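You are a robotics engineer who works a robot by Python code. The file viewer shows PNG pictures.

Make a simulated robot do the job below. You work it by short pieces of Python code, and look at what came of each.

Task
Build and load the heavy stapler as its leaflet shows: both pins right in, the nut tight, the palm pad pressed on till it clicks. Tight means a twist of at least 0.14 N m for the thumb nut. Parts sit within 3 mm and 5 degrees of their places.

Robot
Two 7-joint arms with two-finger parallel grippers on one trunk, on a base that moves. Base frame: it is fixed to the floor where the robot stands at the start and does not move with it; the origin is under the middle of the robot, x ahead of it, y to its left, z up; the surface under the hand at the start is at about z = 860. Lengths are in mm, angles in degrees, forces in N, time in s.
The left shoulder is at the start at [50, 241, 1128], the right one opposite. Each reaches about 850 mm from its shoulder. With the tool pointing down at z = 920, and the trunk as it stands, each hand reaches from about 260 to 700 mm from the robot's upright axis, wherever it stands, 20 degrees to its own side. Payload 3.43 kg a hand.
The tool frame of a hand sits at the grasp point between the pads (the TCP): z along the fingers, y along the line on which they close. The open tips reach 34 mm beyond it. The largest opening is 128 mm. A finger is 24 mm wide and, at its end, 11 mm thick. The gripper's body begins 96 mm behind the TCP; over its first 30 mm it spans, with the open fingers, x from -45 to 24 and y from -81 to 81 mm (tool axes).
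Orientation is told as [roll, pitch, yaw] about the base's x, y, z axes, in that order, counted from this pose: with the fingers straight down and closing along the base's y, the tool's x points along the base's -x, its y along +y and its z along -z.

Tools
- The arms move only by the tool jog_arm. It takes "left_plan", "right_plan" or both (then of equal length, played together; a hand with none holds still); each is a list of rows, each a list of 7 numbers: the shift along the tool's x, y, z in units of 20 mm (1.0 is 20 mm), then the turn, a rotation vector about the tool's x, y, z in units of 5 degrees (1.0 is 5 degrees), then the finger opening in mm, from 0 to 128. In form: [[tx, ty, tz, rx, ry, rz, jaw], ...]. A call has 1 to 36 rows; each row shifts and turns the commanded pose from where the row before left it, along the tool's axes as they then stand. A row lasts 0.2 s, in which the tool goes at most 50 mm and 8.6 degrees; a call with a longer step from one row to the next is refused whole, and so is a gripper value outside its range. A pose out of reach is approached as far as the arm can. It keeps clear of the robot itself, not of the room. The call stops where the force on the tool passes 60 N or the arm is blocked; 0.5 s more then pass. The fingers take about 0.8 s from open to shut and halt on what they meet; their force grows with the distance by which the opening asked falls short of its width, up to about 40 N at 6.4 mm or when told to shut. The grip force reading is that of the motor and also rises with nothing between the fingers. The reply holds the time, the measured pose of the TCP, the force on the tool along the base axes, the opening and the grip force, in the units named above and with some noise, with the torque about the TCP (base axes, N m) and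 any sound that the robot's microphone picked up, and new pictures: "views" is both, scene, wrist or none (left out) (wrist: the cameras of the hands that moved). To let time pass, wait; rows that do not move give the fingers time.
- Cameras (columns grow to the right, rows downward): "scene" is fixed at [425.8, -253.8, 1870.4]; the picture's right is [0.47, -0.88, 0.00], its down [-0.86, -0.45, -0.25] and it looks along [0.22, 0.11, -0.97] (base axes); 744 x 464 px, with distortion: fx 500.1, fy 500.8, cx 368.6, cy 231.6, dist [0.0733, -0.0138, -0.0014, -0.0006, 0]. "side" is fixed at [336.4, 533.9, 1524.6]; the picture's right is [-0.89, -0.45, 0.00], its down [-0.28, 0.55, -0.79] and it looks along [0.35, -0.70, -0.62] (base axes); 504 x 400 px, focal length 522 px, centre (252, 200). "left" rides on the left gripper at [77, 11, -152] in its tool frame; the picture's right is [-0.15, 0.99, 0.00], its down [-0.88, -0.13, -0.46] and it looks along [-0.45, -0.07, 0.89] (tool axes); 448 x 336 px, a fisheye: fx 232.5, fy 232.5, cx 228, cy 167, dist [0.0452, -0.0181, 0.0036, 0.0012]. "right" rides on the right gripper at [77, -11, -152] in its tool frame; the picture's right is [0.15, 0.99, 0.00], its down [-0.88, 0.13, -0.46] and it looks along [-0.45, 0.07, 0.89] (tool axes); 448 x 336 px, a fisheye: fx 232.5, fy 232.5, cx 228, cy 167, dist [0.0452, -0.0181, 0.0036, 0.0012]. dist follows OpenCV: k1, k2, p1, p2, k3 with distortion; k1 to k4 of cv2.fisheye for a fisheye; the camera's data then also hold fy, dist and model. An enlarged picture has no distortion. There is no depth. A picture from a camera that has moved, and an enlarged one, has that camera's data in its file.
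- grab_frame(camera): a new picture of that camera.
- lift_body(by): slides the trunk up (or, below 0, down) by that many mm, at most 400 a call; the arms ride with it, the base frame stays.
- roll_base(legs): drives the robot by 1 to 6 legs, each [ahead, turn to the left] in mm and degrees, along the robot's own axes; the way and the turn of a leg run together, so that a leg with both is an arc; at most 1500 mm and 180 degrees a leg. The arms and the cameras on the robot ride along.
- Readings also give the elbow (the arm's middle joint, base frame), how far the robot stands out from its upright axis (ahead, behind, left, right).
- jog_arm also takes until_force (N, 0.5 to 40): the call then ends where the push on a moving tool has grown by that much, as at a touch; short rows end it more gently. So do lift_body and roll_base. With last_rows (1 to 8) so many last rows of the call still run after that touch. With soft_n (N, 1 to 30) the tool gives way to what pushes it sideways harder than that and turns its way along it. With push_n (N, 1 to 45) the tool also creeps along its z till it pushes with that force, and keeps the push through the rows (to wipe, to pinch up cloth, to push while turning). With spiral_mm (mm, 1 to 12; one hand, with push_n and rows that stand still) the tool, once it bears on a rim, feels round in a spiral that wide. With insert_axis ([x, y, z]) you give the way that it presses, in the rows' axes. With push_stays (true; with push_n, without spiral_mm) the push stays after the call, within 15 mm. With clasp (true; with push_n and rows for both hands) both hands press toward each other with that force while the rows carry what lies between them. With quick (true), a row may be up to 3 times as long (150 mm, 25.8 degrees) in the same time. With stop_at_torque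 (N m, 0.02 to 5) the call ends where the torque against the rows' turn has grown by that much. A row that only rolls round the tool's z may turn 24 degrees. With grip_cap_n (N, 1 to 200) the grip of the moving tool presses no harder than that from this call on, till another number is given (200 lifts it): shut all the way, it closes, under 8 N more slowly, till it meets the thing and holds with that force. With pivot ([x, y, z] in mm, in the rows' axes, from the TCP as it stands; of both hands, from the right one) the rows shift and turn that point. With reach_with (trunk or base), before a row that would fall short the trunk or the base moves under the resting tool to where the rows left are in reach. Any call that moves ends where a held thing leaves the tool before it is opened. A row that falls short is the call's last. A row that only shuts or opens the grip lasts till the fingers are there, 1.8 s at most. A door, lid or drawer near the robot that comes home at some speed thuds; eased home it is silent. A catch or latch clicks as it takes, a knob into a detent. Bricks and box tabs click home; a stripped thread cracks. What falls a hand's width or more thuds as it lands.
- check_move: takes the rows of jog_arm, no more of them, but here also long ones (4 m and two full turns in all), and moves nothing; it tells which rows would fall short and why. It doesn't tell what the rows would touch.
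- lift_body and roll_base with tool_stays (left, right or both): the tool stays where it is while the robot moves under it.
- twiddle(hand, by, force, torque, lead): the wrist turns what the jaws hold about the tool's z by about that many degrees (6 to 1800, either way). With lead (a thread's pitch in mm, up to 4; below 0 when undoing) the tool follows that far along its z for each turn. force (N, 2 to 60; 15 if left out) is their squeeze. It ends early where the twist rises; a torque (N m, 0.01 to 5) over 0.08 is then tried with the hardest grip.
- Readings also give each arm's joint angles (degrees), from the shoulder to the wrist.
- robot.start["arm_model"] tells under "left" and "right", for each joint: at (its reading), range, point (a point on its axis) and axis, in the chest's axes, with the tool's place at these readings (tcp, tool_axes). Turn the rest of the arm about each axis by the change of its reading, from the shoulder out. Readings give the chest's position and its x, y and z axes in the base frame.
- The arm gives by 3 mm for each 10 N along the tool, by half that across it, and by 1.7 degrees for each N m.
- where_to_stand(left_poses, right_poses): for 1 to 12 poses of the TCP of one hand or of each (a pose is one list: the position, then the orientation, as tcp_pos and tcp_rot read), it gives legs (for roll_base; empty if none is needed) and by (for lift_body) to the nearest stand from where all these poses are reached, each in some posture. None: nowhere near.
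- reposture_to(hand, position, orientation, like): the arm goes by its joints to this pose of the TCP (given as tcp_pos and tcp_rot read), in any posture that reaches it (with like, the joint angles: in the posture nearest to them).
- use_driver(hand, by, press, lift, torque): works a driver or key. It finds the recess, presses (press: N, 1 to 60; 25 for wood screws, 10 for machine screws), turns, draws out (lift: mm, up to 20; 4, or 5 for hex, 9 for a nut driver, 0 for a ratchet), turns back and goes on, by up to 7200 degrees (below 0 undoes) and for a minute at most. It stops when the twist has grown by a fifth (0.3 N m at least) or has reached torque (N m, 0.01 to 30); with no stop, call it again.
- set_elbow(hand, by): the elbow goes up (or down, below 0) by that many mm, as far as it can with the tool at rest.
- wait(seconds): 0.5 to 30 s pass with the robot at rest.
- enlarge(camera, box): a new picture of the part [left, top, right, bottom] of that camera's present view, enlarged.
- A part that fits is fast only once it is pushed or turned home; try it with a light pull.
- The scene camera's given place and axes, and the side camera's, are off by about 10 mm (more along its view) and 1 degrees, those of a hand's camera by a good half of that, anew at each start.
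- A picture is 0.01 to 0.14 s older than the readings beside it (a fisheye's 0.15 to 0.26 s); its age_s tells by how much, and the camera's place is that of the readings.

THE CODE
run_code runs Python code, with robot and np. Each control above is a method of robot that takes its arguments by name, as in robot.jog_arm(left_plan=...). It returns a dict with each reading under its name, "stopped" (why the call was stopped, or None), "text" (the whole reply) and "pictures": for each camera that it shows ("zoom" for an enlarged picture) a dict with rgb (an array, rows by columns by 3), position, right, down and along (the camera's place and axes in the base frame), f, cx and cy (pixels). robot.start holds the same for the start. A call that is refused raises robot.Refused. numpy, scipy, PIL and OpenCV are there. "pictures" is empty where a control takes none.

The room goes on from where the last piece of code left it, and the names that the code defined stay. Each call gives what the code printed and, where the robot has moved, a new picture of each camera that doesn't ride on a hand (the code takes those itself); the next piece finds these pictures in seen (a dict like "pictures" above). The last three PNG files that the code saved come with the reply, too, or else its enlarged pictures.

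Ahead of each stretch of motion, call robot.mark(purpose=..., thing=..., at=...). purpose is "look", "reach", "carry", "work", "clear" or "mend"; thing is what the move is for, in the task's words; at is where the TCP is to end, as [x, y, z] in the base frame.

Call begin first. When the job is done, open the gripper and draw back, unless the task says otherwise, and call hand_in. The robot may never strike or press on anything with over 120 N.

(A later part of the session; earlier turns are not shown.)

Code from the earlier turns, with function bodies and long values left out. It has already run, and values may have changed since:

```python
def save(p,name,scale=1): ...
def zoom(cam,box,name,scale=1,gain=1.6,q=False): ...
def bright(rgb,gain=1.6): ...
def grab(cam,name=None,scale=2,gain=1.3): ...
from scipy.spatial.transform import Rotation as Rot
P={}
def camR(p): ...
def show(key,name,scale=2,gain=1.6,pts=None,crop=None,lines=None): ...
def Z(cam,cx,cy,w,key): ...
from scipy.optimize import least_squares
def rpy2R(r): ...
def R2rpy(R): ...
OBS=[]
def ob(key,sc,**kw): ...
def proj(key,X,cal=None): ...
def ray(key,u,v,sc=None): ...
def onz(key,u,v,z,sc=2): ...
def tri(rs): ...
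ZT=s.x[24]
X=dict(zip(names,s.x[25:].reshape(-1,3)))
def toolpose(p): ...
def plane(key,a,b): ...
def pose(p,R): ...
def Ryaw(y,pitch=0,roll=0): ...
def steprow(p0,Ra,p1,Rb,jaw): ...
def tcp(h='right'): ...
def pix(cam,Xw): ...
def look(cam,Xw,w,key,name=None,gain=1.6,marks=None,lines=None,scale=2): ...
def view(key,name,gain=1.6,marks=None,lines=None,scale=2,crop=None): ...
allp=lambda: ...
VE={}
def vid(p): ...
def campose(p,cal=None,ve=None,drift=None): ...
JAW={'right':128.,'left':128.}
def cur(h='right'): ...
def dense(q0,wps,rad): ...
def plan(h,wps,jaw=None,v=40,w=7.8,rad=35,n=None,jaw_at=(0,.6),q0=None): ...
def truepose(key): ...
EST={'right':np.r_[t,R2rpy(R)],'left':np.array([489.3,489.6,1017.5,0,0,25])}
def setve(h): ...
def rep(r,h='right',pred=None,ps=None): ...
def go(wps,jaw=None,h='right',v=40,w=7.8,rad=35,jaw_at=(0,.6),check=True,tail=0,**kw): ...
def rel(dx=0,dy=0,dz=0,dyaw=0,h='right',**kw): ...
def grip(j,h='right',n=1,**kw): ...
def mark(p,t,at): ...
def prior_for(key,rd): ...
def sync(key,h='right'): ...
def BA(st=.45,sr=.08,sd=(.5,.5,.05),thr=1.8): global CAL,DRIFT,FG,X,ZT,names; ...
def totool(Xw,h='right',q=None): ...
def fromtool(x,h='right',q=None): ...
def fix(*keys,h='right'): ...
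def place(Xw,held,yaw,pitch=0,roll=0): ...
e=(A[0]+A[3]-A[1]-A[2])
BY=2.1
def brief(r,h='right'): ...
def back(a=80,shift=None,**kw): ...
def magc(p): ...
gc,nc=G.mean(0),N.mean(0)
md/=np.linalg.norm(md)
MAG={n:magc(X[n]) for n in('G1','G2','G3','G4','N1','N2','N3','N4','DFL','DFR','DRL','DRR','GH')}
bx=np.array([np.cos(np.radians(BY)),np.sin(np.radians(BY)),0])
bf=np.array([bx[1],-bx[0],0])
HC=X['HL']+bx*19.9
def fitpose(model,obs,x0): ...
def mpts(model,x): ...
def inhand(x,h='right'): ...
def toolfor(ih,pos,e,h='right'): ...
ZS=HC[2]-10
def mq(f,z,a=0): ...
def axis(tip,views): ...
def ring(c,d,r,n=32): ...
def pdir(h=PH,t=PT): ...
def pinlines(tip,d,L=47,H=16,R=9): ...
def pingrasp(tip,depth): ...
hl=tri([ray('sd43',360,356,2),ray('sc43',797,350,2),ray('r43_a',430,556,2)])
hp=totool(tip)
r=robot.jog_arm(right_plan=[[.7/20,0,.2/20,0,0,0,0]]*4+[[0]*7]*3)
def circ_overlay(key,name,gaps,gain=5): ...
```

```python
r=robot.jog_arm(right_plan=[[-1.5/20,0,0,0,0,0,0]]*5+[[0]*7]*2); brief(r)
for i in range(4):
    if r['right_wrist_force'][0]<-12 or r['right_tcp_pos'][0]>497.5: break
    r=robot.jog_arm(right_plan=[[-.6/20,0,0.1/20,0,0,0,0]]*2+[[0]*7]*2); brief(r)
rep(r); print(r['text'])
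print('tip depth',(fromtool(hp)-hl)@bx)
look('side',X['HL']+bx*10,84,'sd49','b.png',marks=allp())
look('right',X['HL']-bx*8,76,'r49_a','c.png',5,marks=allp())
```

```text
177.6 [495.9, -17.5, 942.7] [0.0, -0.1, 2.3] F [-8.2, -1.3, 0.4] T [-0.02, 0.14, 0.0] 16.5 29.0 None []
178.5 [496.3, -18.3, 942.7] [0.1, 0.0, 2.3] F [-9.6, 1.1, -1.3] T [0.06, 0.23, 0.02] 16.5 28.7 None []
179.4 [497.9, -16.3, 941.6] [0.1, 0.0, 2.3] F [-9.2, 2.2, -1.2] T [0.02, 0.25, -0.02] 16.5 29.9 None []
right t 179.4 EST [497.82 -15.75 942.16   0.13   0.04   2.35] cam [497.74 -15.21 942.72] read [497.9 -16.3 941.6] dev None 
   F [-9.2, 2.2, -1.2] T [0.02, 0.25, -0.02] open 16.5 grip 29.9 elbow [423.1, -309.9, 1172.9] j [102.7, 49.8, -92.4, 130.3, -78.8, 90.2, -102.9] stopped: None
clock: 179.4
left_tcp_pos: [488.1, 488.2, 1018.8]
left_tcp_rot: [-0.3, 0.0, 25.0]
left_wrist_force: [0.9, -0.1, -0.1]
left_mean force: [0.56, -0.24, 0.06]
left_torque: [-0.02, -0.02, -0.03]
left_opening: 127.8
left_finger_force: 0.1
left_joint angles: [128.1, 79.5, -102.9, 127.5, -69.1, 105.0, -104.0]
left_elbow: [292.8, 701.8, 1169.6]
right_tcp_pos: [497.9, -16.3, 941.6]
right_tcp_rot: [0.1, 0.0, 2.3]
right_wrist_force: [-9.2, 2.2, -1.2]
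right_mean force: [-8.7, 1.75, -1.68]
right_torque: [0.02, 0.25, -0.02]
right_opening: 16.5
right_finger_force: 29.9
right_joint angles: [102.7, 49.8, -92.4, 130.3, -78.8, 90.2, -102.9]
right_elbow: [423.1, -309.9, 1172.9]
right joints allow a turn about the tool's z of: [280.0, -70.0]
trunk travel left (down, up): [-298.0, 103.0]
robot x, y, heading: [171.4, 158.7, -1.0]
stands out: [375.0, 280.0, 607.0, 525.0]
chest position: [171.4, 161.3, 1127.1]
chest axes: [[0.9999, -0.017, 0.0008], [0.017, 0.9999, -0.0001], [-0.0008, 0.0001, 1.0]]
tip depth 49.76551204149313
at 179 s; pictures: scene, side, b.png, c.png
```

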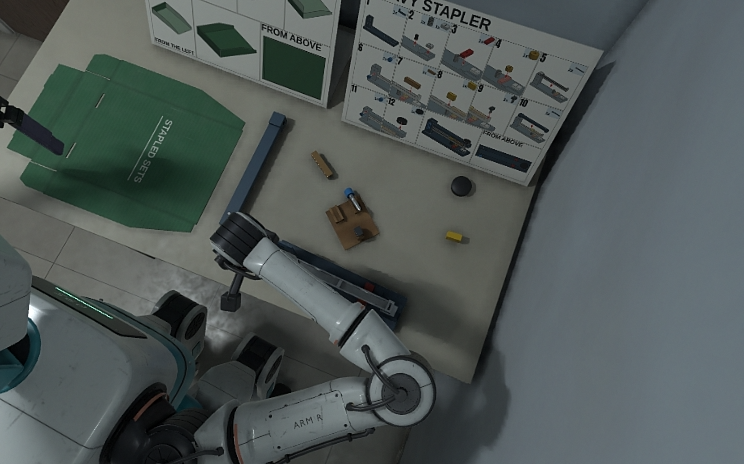

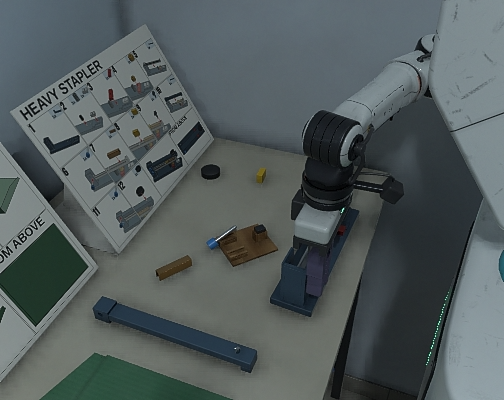

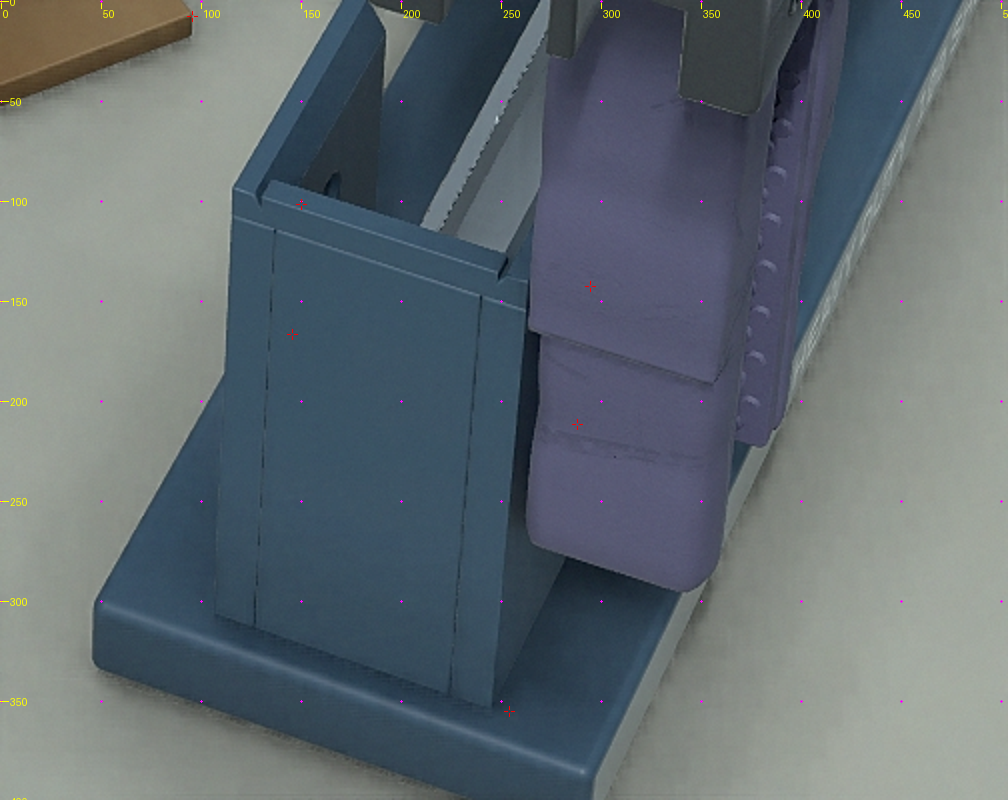

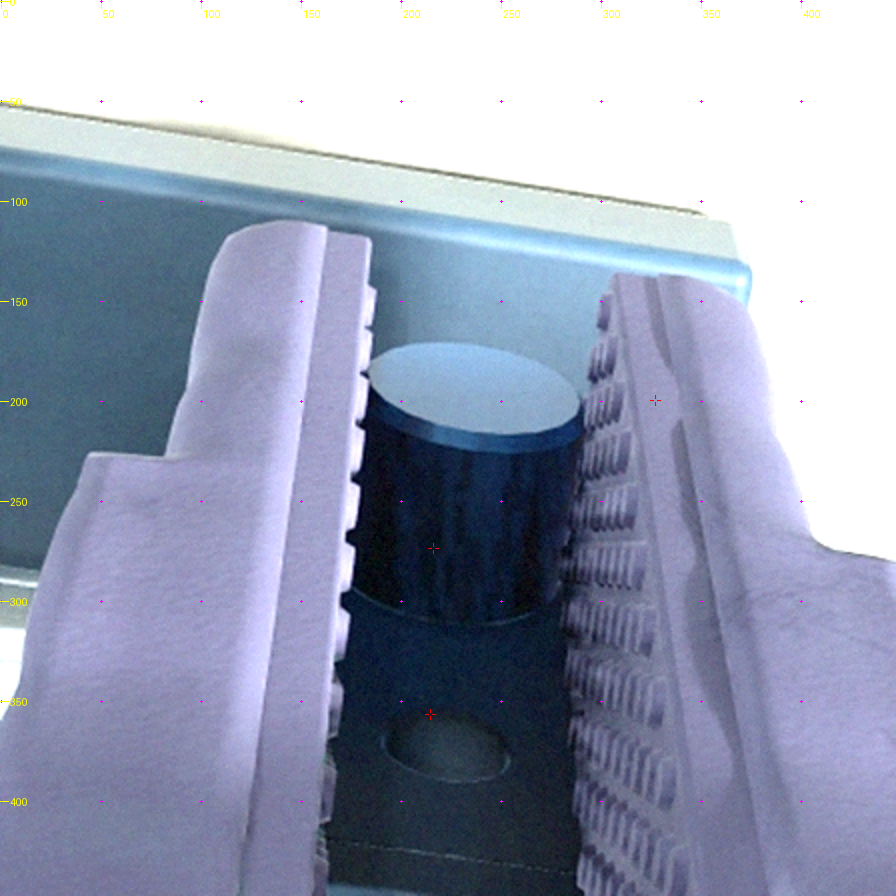

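```python
def onplane(key,u,v,p0,n):
    o,d=ray(key,u,v,2); return o+d*((p0-o)@n)/(d@n)
print('floor',[magc(onplane('r33_c',u,v,gc+14*md,md)) for u,v in [(470,205),(383,244),(558,268),(340,181),(398,245),(545,266)]])
S=np.array([X[n] for n in('S1','S2','S3','S4')]); sc_=S.mean(0); d=S[2]+S[3]-S[0]-S[1]; sy=np.degrees(np.arctan2(d[1],d[0])); print(sc_,sy,np.linalg.norm(d)/2)
mark('clear','pin',[485,-16,1010])
r=robot.jog_arm(right_plan=[[.7/20,0,0,0,0,0,30],[0]*6+[30]]); JAW['right']=30; rep(r)
E=EST['right'].copy()
mark('reach','staple strip',[sc_[0],sc_[1],903])
go([E+[-14,0,72,0,0,0],[600,10,1012,0,0,-55],[sc_[0],sc_[1],970,0,0,sy],[sc_[0],sc_[1],924,0,0,sy]],rad=[22,50,30],tail=3)
look('right',sc_,120,'r50_a','a.png',marks=allp())
look('side',X['HL']+bx*10,84,'sd50','b.png',marks=allp())
look('scene',HC+bf*200+[0,0,0],124,'sc50','c.png',marks=allp()+mpts(MAG,np.r_[HC[:2],ZS,0,0,BY-90]))
```

```text
floor [array([14.  ,  0.25,  1.76]), array([14.  ,  8.51,  9.93]), array([14.  , -8.56, 10.3 ]), array([14.  , 13.36,  0.45]), array([14.  ,  7.06,  9.8 ]), array([14.  , -7.29, 10.24])]
[747.45  15.78 875.66] -118.3316286118061 63.688980875905926
right t 180.8 EST [498.33 -15.87 942.18  -0.13  -0.47   2.3 ] cam [498.47 -15.94 942.75] read [498.2 -15.8 941.6] dev None 
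   F [-9.3, 2.7, -0.2] T [0.0, -0.15, -0.12] open 30.2 grip 0.0 elbow [424.5, -305.6, 1173.0] j [102.7, 49.6, -92.4, 130.7, -79.4, 90.2, -102.3] stopped: None
right t 185.5 EST [ 751.04   16.27  924.     -0.21    0.18 -118.47] cam [752.45  17.25 924.79] read [750.4  15.4 923.2] dev [ 3.98  0.55 -0.   -0.22  0.19 -0.15] 
   F [0.5, -0.2, -0.3] T [-0.03, 0.02, -0.01] open 30.5 grip 0.0 elbow [510.7, -164.4, 1177.2] j [100.5, 18.5, -103.3, 61.9, -76.2, 86.0, -20.6] stopped: None
at 186 s; pictures: scene, side, a.png, b.png, c.png
```

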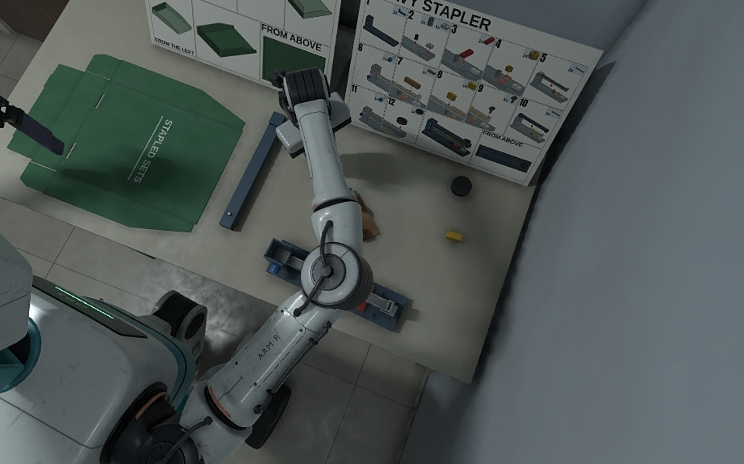

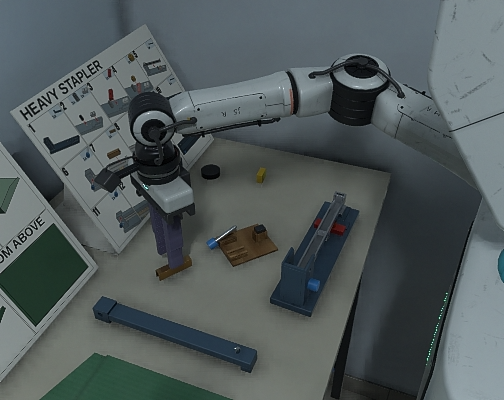

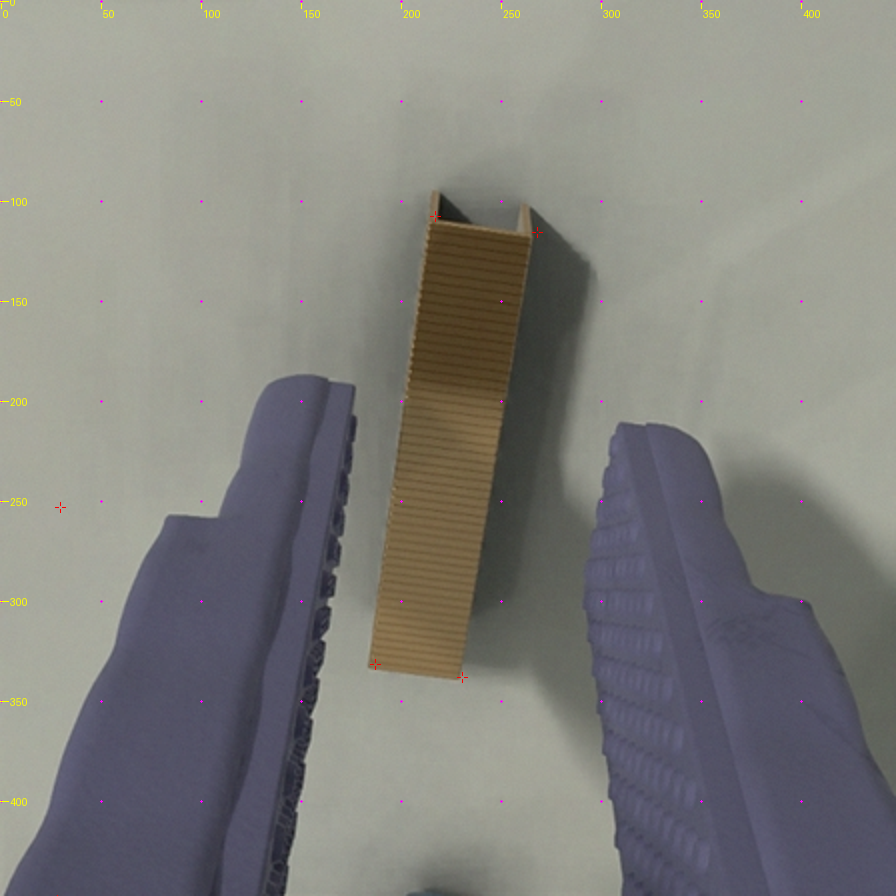

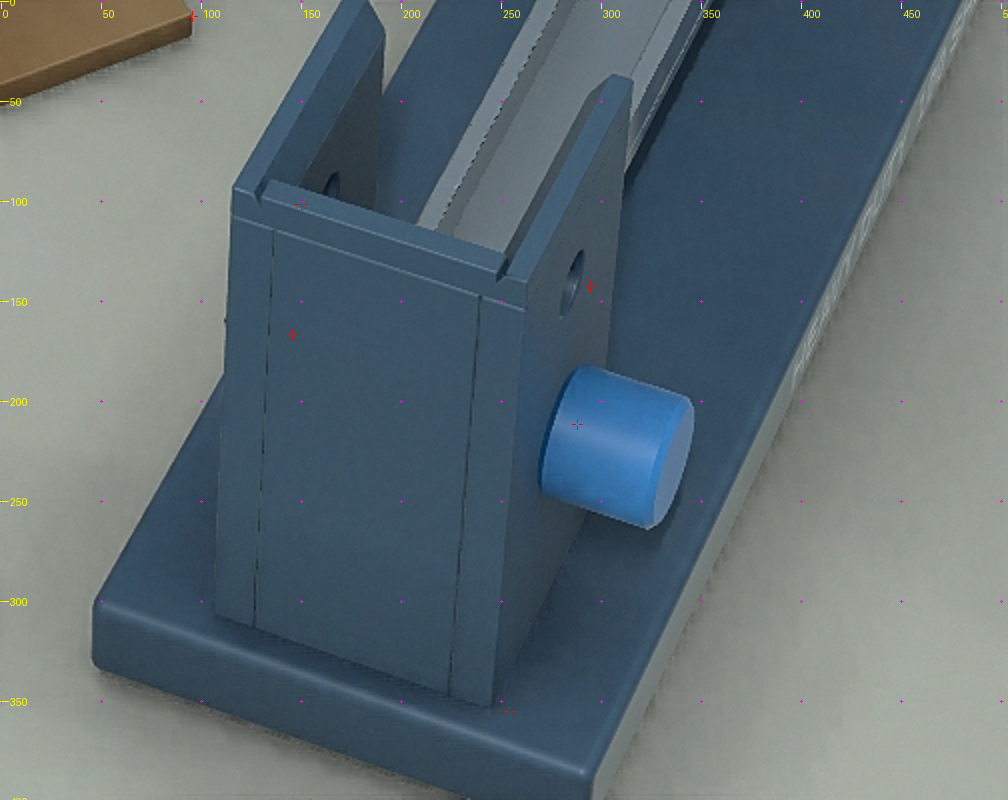

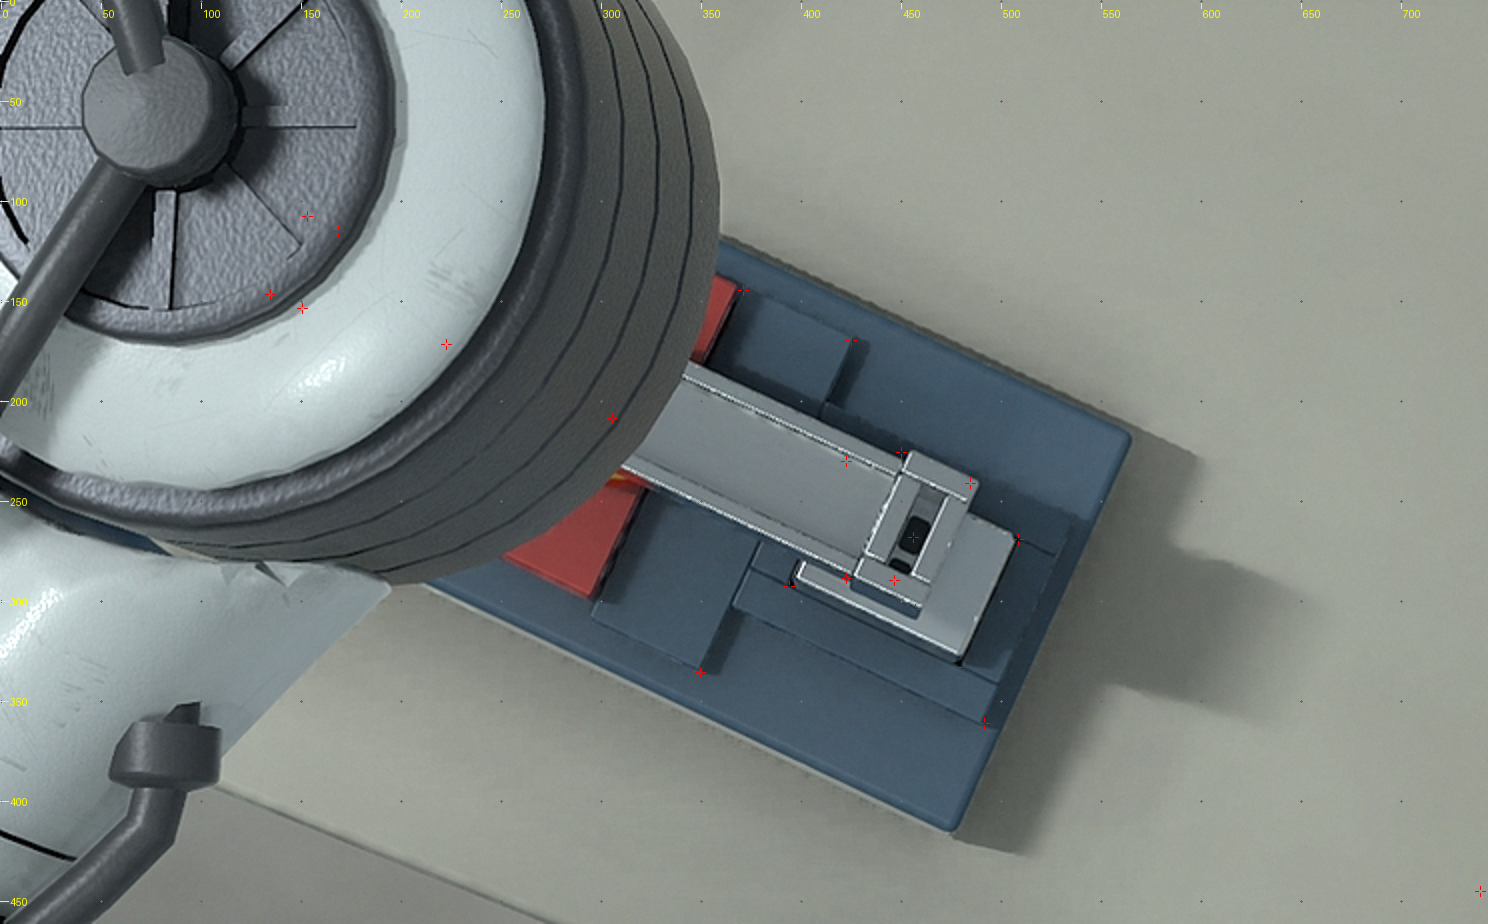

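```python
BN=['HL','HU','HL2','HU2','TB','post','stud','L1','L2','L3','L4','K1','K2','K3','K4','F1','MM1','MM2']
def movebase(obs):
    global HC,BY,bx,bf,hl
    c=X['stud'].copy()
    T=lambda x,p:c+Rot.from_rotvec([0,0,np.radians(x[2])]).as_matrix()@(p-c)+[x[0],x[1],0]
    s=least_squares(lambda x:np.concatenate([proj(k,T(x,X[n]))-(np.array([u,v])/2-.5) for k,n,u,v in obs]),np.zeros(3)); print(s.x,s.fun)
    for n in BN: X[n]=T(s.x,X[n])
    HC=T(s.x,HC); hl=T(s.x,hl); BY+=s.x[2]; bx=np.array([np.cos(np.radians(BY)),np.sin(np.radians(BY)),0]); bf=np.array([bx[1],-bx[0],0]); print(HC,BY)
movebase([('sd50','HU',572,283),('sd50','TB',492,708),('sc50','L2',852,338),('sc50','L3',700,670),('sc50','F1',983,721)])
ob('r50_a',2,S1=(428,221),S2=(532,235),S3=(461,680),S4=(369,668)); fix('r50_a')
go([[sc_[0],sc_[1],914,0,0,sy],[sc_[0],sc_[1],ZT+44.2,0,0,sy]],v=10,rad=4)
grip(0,n=2,grip_cap_n=12)
look('right',sc_,110,'r51_a','a.png',marks=allp())
look('side',sc_,84,'sd51','b.png',marks=allp())
```

```text
[ 0.71  0.24 -0.49] [ 0.61  0.09 -0.27 -0.31  0.5  -0.21 -0.23 -0.89 -0.43  0.66]
[531.08 -15.32 911.68] 1.6106617001508075
fix [ 0.73  0.15 -0.15  0.   -0.01 -0.04] res 1.368982757384174
EST [ 751.76   16.43  923.84   -0.19    0.19 -118.51]
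right t 186.6 EST [ 746.77   15.16  904.      0.15   -0.06 -118.44] cam [745.59  14.9  904.9 ] read [746.4  14.  903.9] dev [-1.45 -1.33  0.75  0.26 -0.1  -0.19] 
   F [0.4, -0.3, -0.6] T [0.02, 0.0, -0.01] open 30.5 grip 0.1 elbow [513.9, -173.2, 1168.8] j [99.2, 19.8, -104.2, 65.0, -77.7, 83.8, -18.9] stopped: None
right t 188.8 EST [ 746.33   14.98  903.96    0.16   -0.11 -118.17] cam [745.77  15.09 904.04] read [746.   14.5 903.8] dev [-0.88 -0.36 -0.08  0.02 -0.08  0.48] 
   F [-0.6, 0.4, -2.0] T [0.0, -0.01, -0.02] open 12.5 grip 11.4 elbow [513.9, -173.2, 1168.8] j [99.2, 19.8, -104.2, 65.1, -77.7, 83.8, -19.3] stopped: None
at 189 s; pictures: scene, side, a.png, b.png
```

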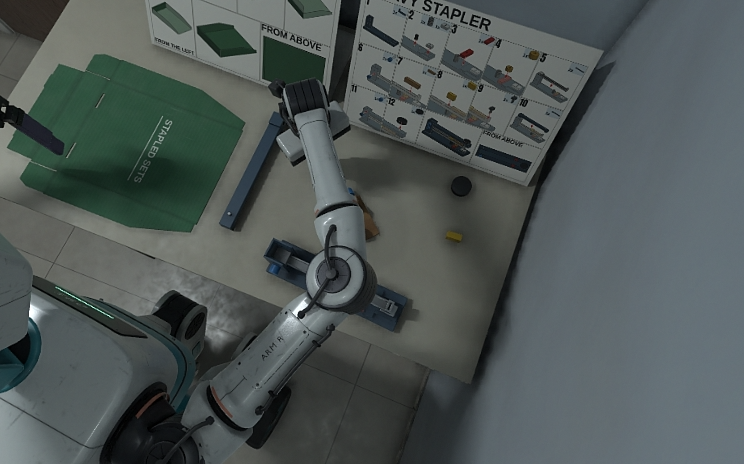

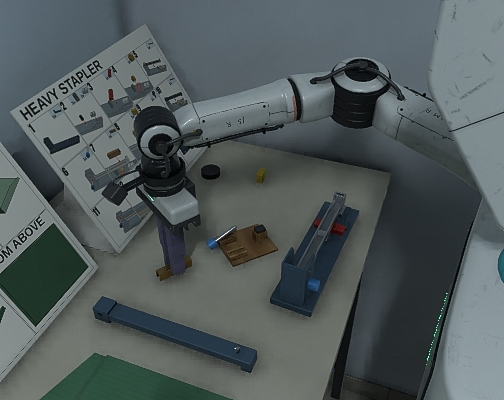

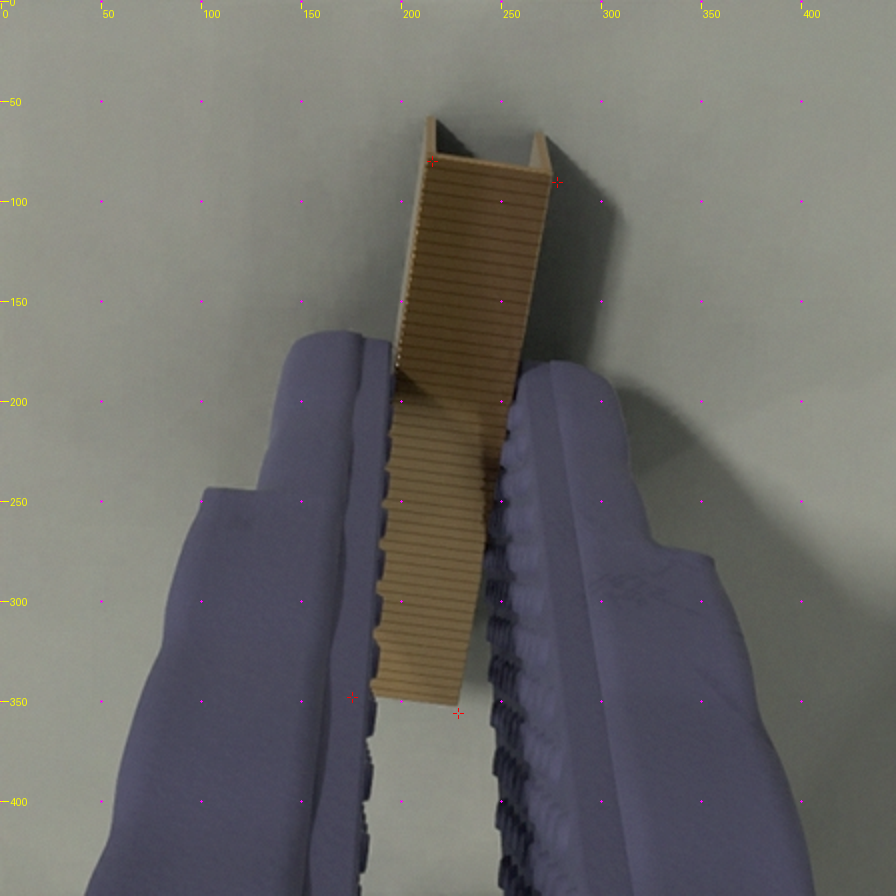

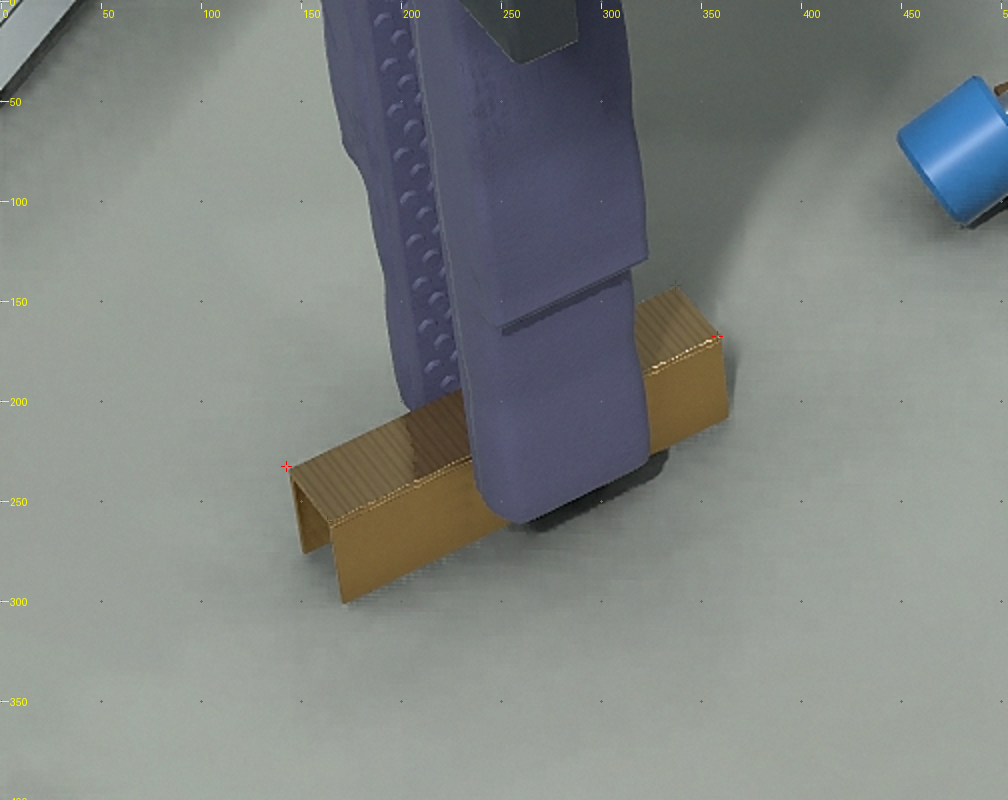

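```python
import inspect
def magpt(s,lat,z): return np.array(HC)+bf*s+bx*lat+np.array([0,0,ZS+z-HC[2]])
print(HC,bx,bf)
look('scene',magpt(180,0,10),124,'sc60','a.png')
look('side',magpt(180,0,10),84,'sd60','b.png')
r=robot.grab_frame(camera='scene')
from PIL import Image
Image.fromarray(r['pictures']['scene']['rgb']).resize((1488,928)).save('c.png')
```

```text
[531.08 -15.32 911.68] [1.   0.03 0.  ] [ 0.03 -1.    0.  ]
at 189 s; pictures: a.png, b.png, c.png
```

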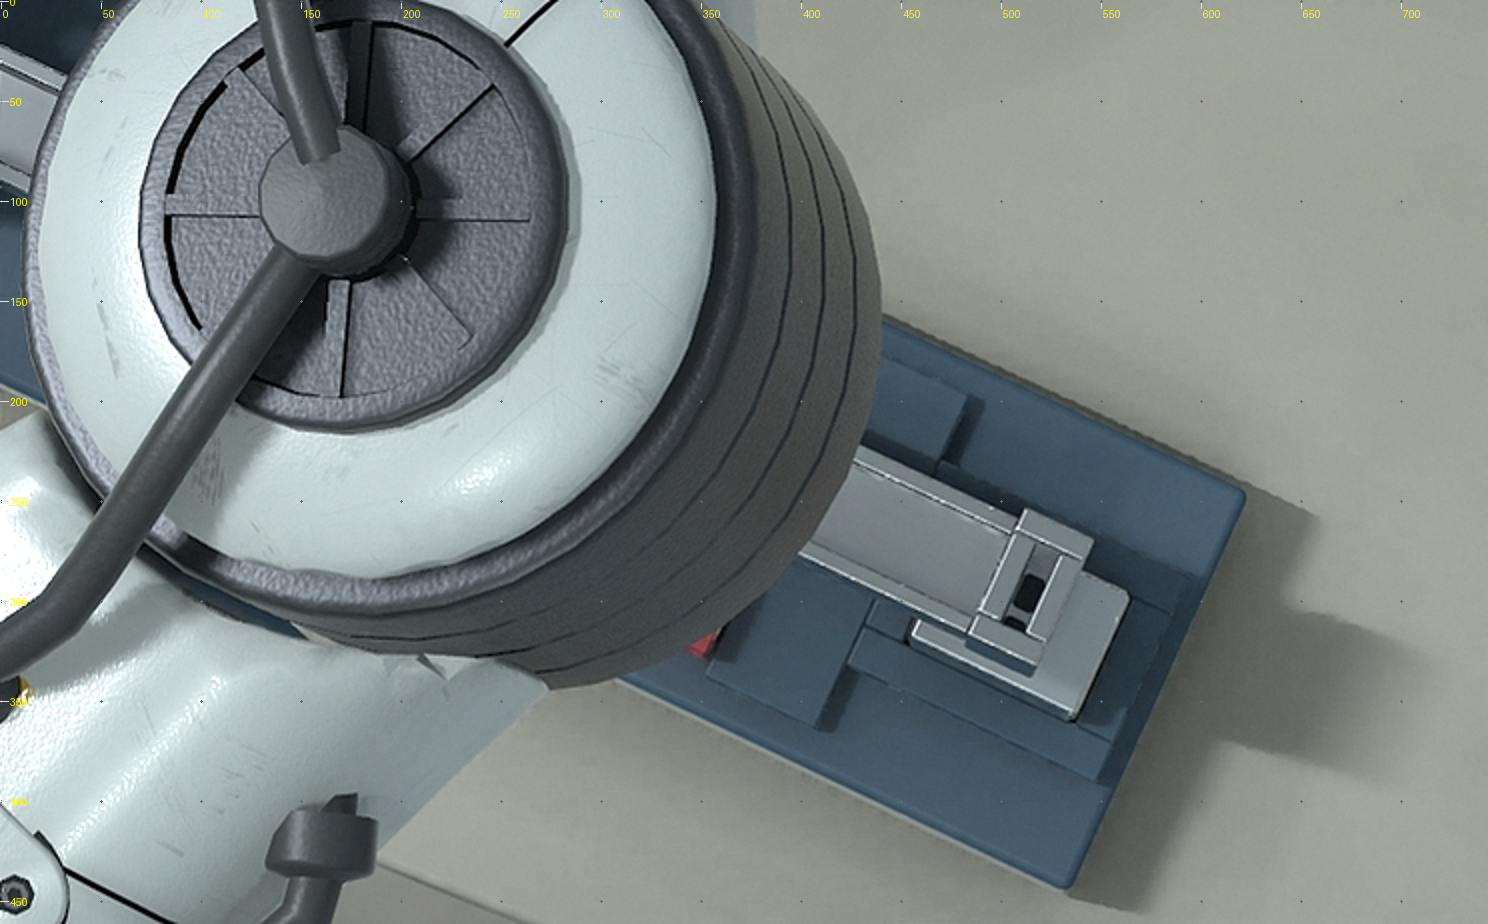

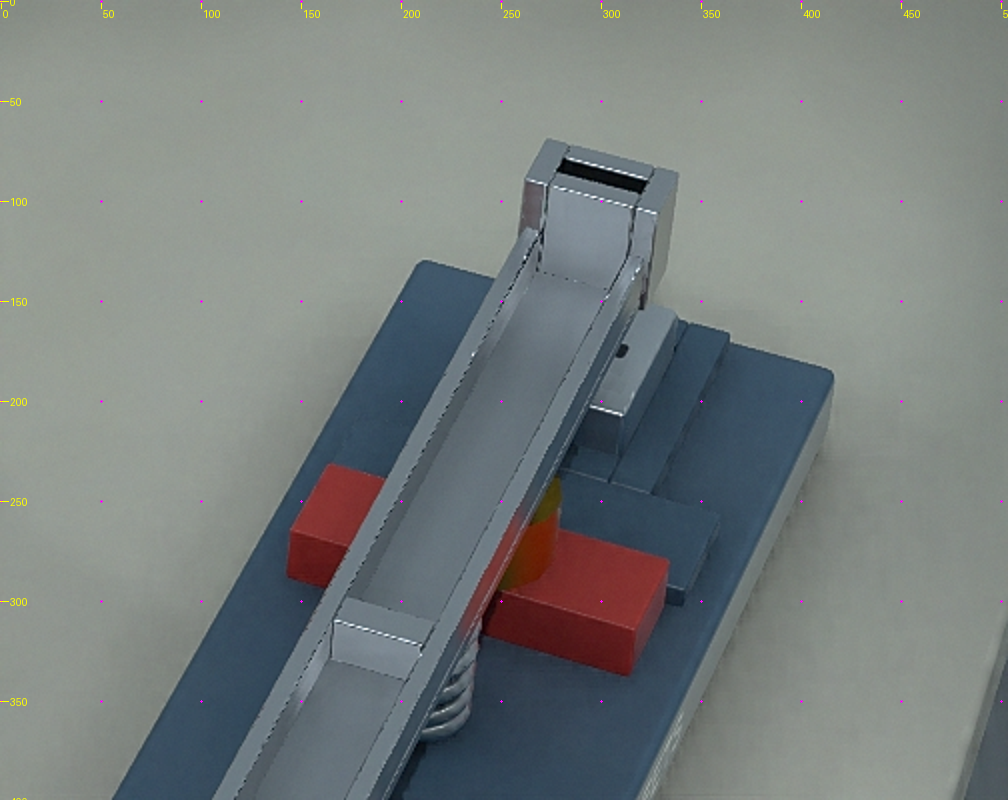

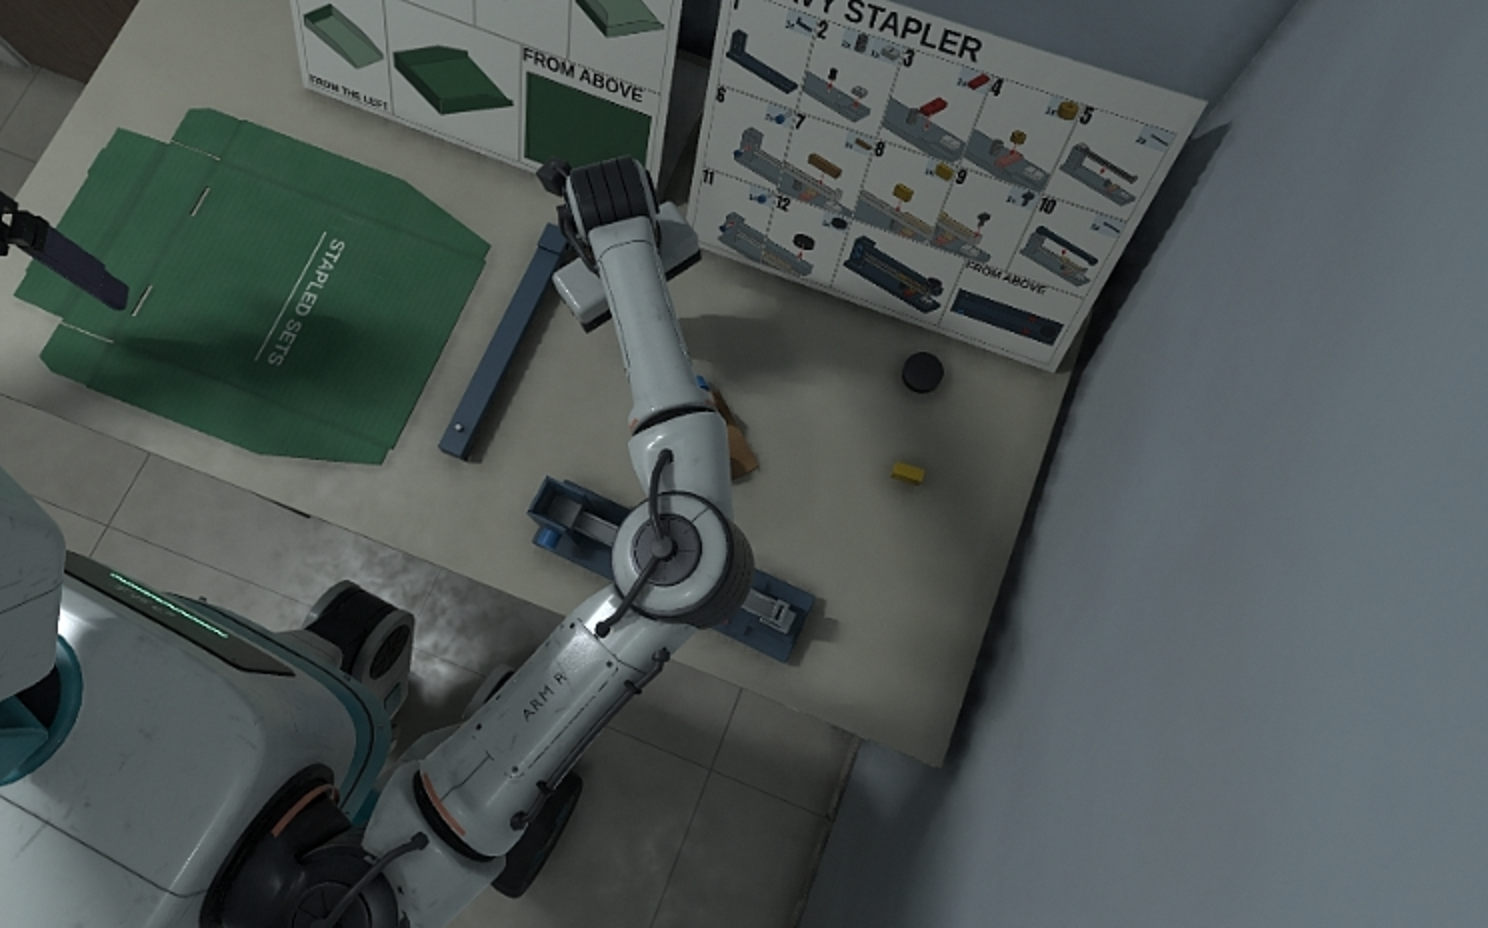

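```python
obsm=[('sd60','N1',548,139),('sd60','N2',679,173),('sd60','N3',660,212),('sd60','N4',525,178),('sd60','DFL',346,597),('sd60','DFR',435,621),('sd60','DRL',333,620),('sd60','DRR',422,645),
('sc60','N4',1024,508),('sc60','N1',1093,539),('sc60','N2',1034,666),('sc60','N3',967,636)]
xm=fitpose(MAG,obsm,[HC[0],HC[1]-1,ZS,0,0,BY-90])
print(xm)
for n,a,b in [('N1',(548,139),(1093,539)),('N2',(679,173),(1034,666)),('N3',(660,212),(967,636)),('N4',(525,178),(1024,508))]:
    print(n,tri([ray('sd60',*a,2),ray('sc60',*b,2)]))
for k,pts in [('r51_a',dict(S1=(427,154),S2=(552,172),S3=(457,706))),('sd51',dict(S2=(290,468),S1=(331,523),S4=(722,339),S3=(678,288)))]:
    for n,(u,v) in pts.items():
        p=onz(k,u,v,875.7); print(k,n,p,totool(p))
```

```text
fit [532.04 -16.21 902.06  -1.2    0.22 -88.62] res [ 0.81 -0.33  0.43 -0.44 -1.06  0.45  0.7   0.65  0.28  0.04 -0.41  0.28  0.26 -0.65  0.15  0.26 -0.08  0.02 -0.45  0.77  0.71 -0.3   0.11 -1.62]
[532.04 -16.21 902.06  -1.2    0.22 -88.62]
N1 [ 549.02 -249.79  920.46]
N2 [ 527.32 -250.2   920.65]
N3 [ 526.73 -238.85  920.99]
N4 [ 548.62 -238.01  920.87]
r51_a S1 [756.7   47.85 875.7 ] [33.93 -6.46 28.18]
r51_a S2 [767.97  41.86 875.7 ] [33.97  6.31 28.21]
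r51_a S3 [737.99 -14.37 875.7 ] [-29.76   6.42  28.33]
sd51 S2 [767.64  40.72 875.7 ] [32.81  6.56 28.22]
sd51 S1 [756.25  47.11 875.7 ] [33.06 -6.51 28.18]
sd51 S4 [725.83  -8.84 875.7 ] [-30.62  -6.91  28.3 ]
sd51 S3 [737.25 -15.08 875.7 ] [-30.73   6.1   28.33]
at 189 s; pictures: none, as the robot has not moved
```

```python
from scipy.spatial.transform import Rotation as Rot
def mp(s,lat,z,x=None):
    x=xm if x is None else x
    return np.array(x[:3])+Rot.from_euler('xyz',x[3:],degrees=True).apply([s,lat,z])
print(mp(233.82,10.67,19.75), mpts(MAG,xm)['N1'])
hs=np.array([1.6,-0.1,44.5])
MY=xm[5]
tgt=place(mp(184,0,14.5),hs,MY); print(tgt)
mark('carry','staple strip',place(mp(190,0,2),hs,MY)[:3])
e=EST['right']
r=go([[e[0],e[1],955,0,0,e[5]],[tgt[0]+15,tgt[1]+15,1000,0,0,MY],[tgt[0],tgt[1],tgt[2]+12,0,0,MY],list(tgt)],tail=3)
look('right',fromtool([-5,0,45]),130,'r61','a.png')
look('side',mp(180,0,10),84,'sd61','b.png')
look('scene',mp(180,0,10),124,'sc61','c.png')
```

```text
Traceback (most recent call last):
  File "code88", line 6, in <module>
    print(mp(233.82,10.67,19.75), mpts(MAG,xm)['N1'])
                                  ~~~~~~~~~~~~^^^^^^
TypeError: list indices must be integers or slices, not str
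at 189 s; pictures: none, as the robot has not moved
```

```python
print(mp(233.82,10.67,19.75), mpts(MAG,xm)[4])
hs=np.array([1.6,-0.1,44.5])
MY=xm[5]
tgt=place(mp(184,0,14.5),hs,MY); print(tgt)
```

```text
[ 548.74 -249.77  920.7 ] [ 548.74 -249.77  920.7 ]
[ 536.9  -201.8   960.37    0.      0.    -88.62]
at 189 s; pictures: none, as the robot has not moved
```

```python
mark('carry','staple strip',place(mp(190,0,2),hs,MY)[:3])
e=EST['right']
r=go([[e[0],e[1],955,0,0,e[5]],[tgt[0]+15,tgt[1]+15,1000,0,0,MY],[tgt[0],tgt[1],tgt[2]+12,0,0,MY],list(tgt)],tail=3)
look('right',fromtool([-5,0,45]),130,'r61','a.png')
look('side',mp(180,0,10),84,'sd61','b.png')
look('scene',mp(180,0,10),124,'sc61','c.png')
```

```text
right t 191.7 EST [ 536.23 -203.09  961.94    0.11   -0.06  -88.74] cam [ 536.3  -203.07  962.45] read [ 536.  -203.4  961.8] dev [-0.75 -1.44  1.76  0.12 -0.06 -0.13] 
   F [0.2, 0.3, 0.0] T [0.01, -0.01, 0.02] open 12.5 grip 11.3 elbow [297.6, -378.5, 1155.7] j [113.2, 77.1, -101.7, 118.1, -80.4, 97.2, -51.1] stopped: None
at 192 s; pictures: scene, side, a.png, b.png, c.png
```

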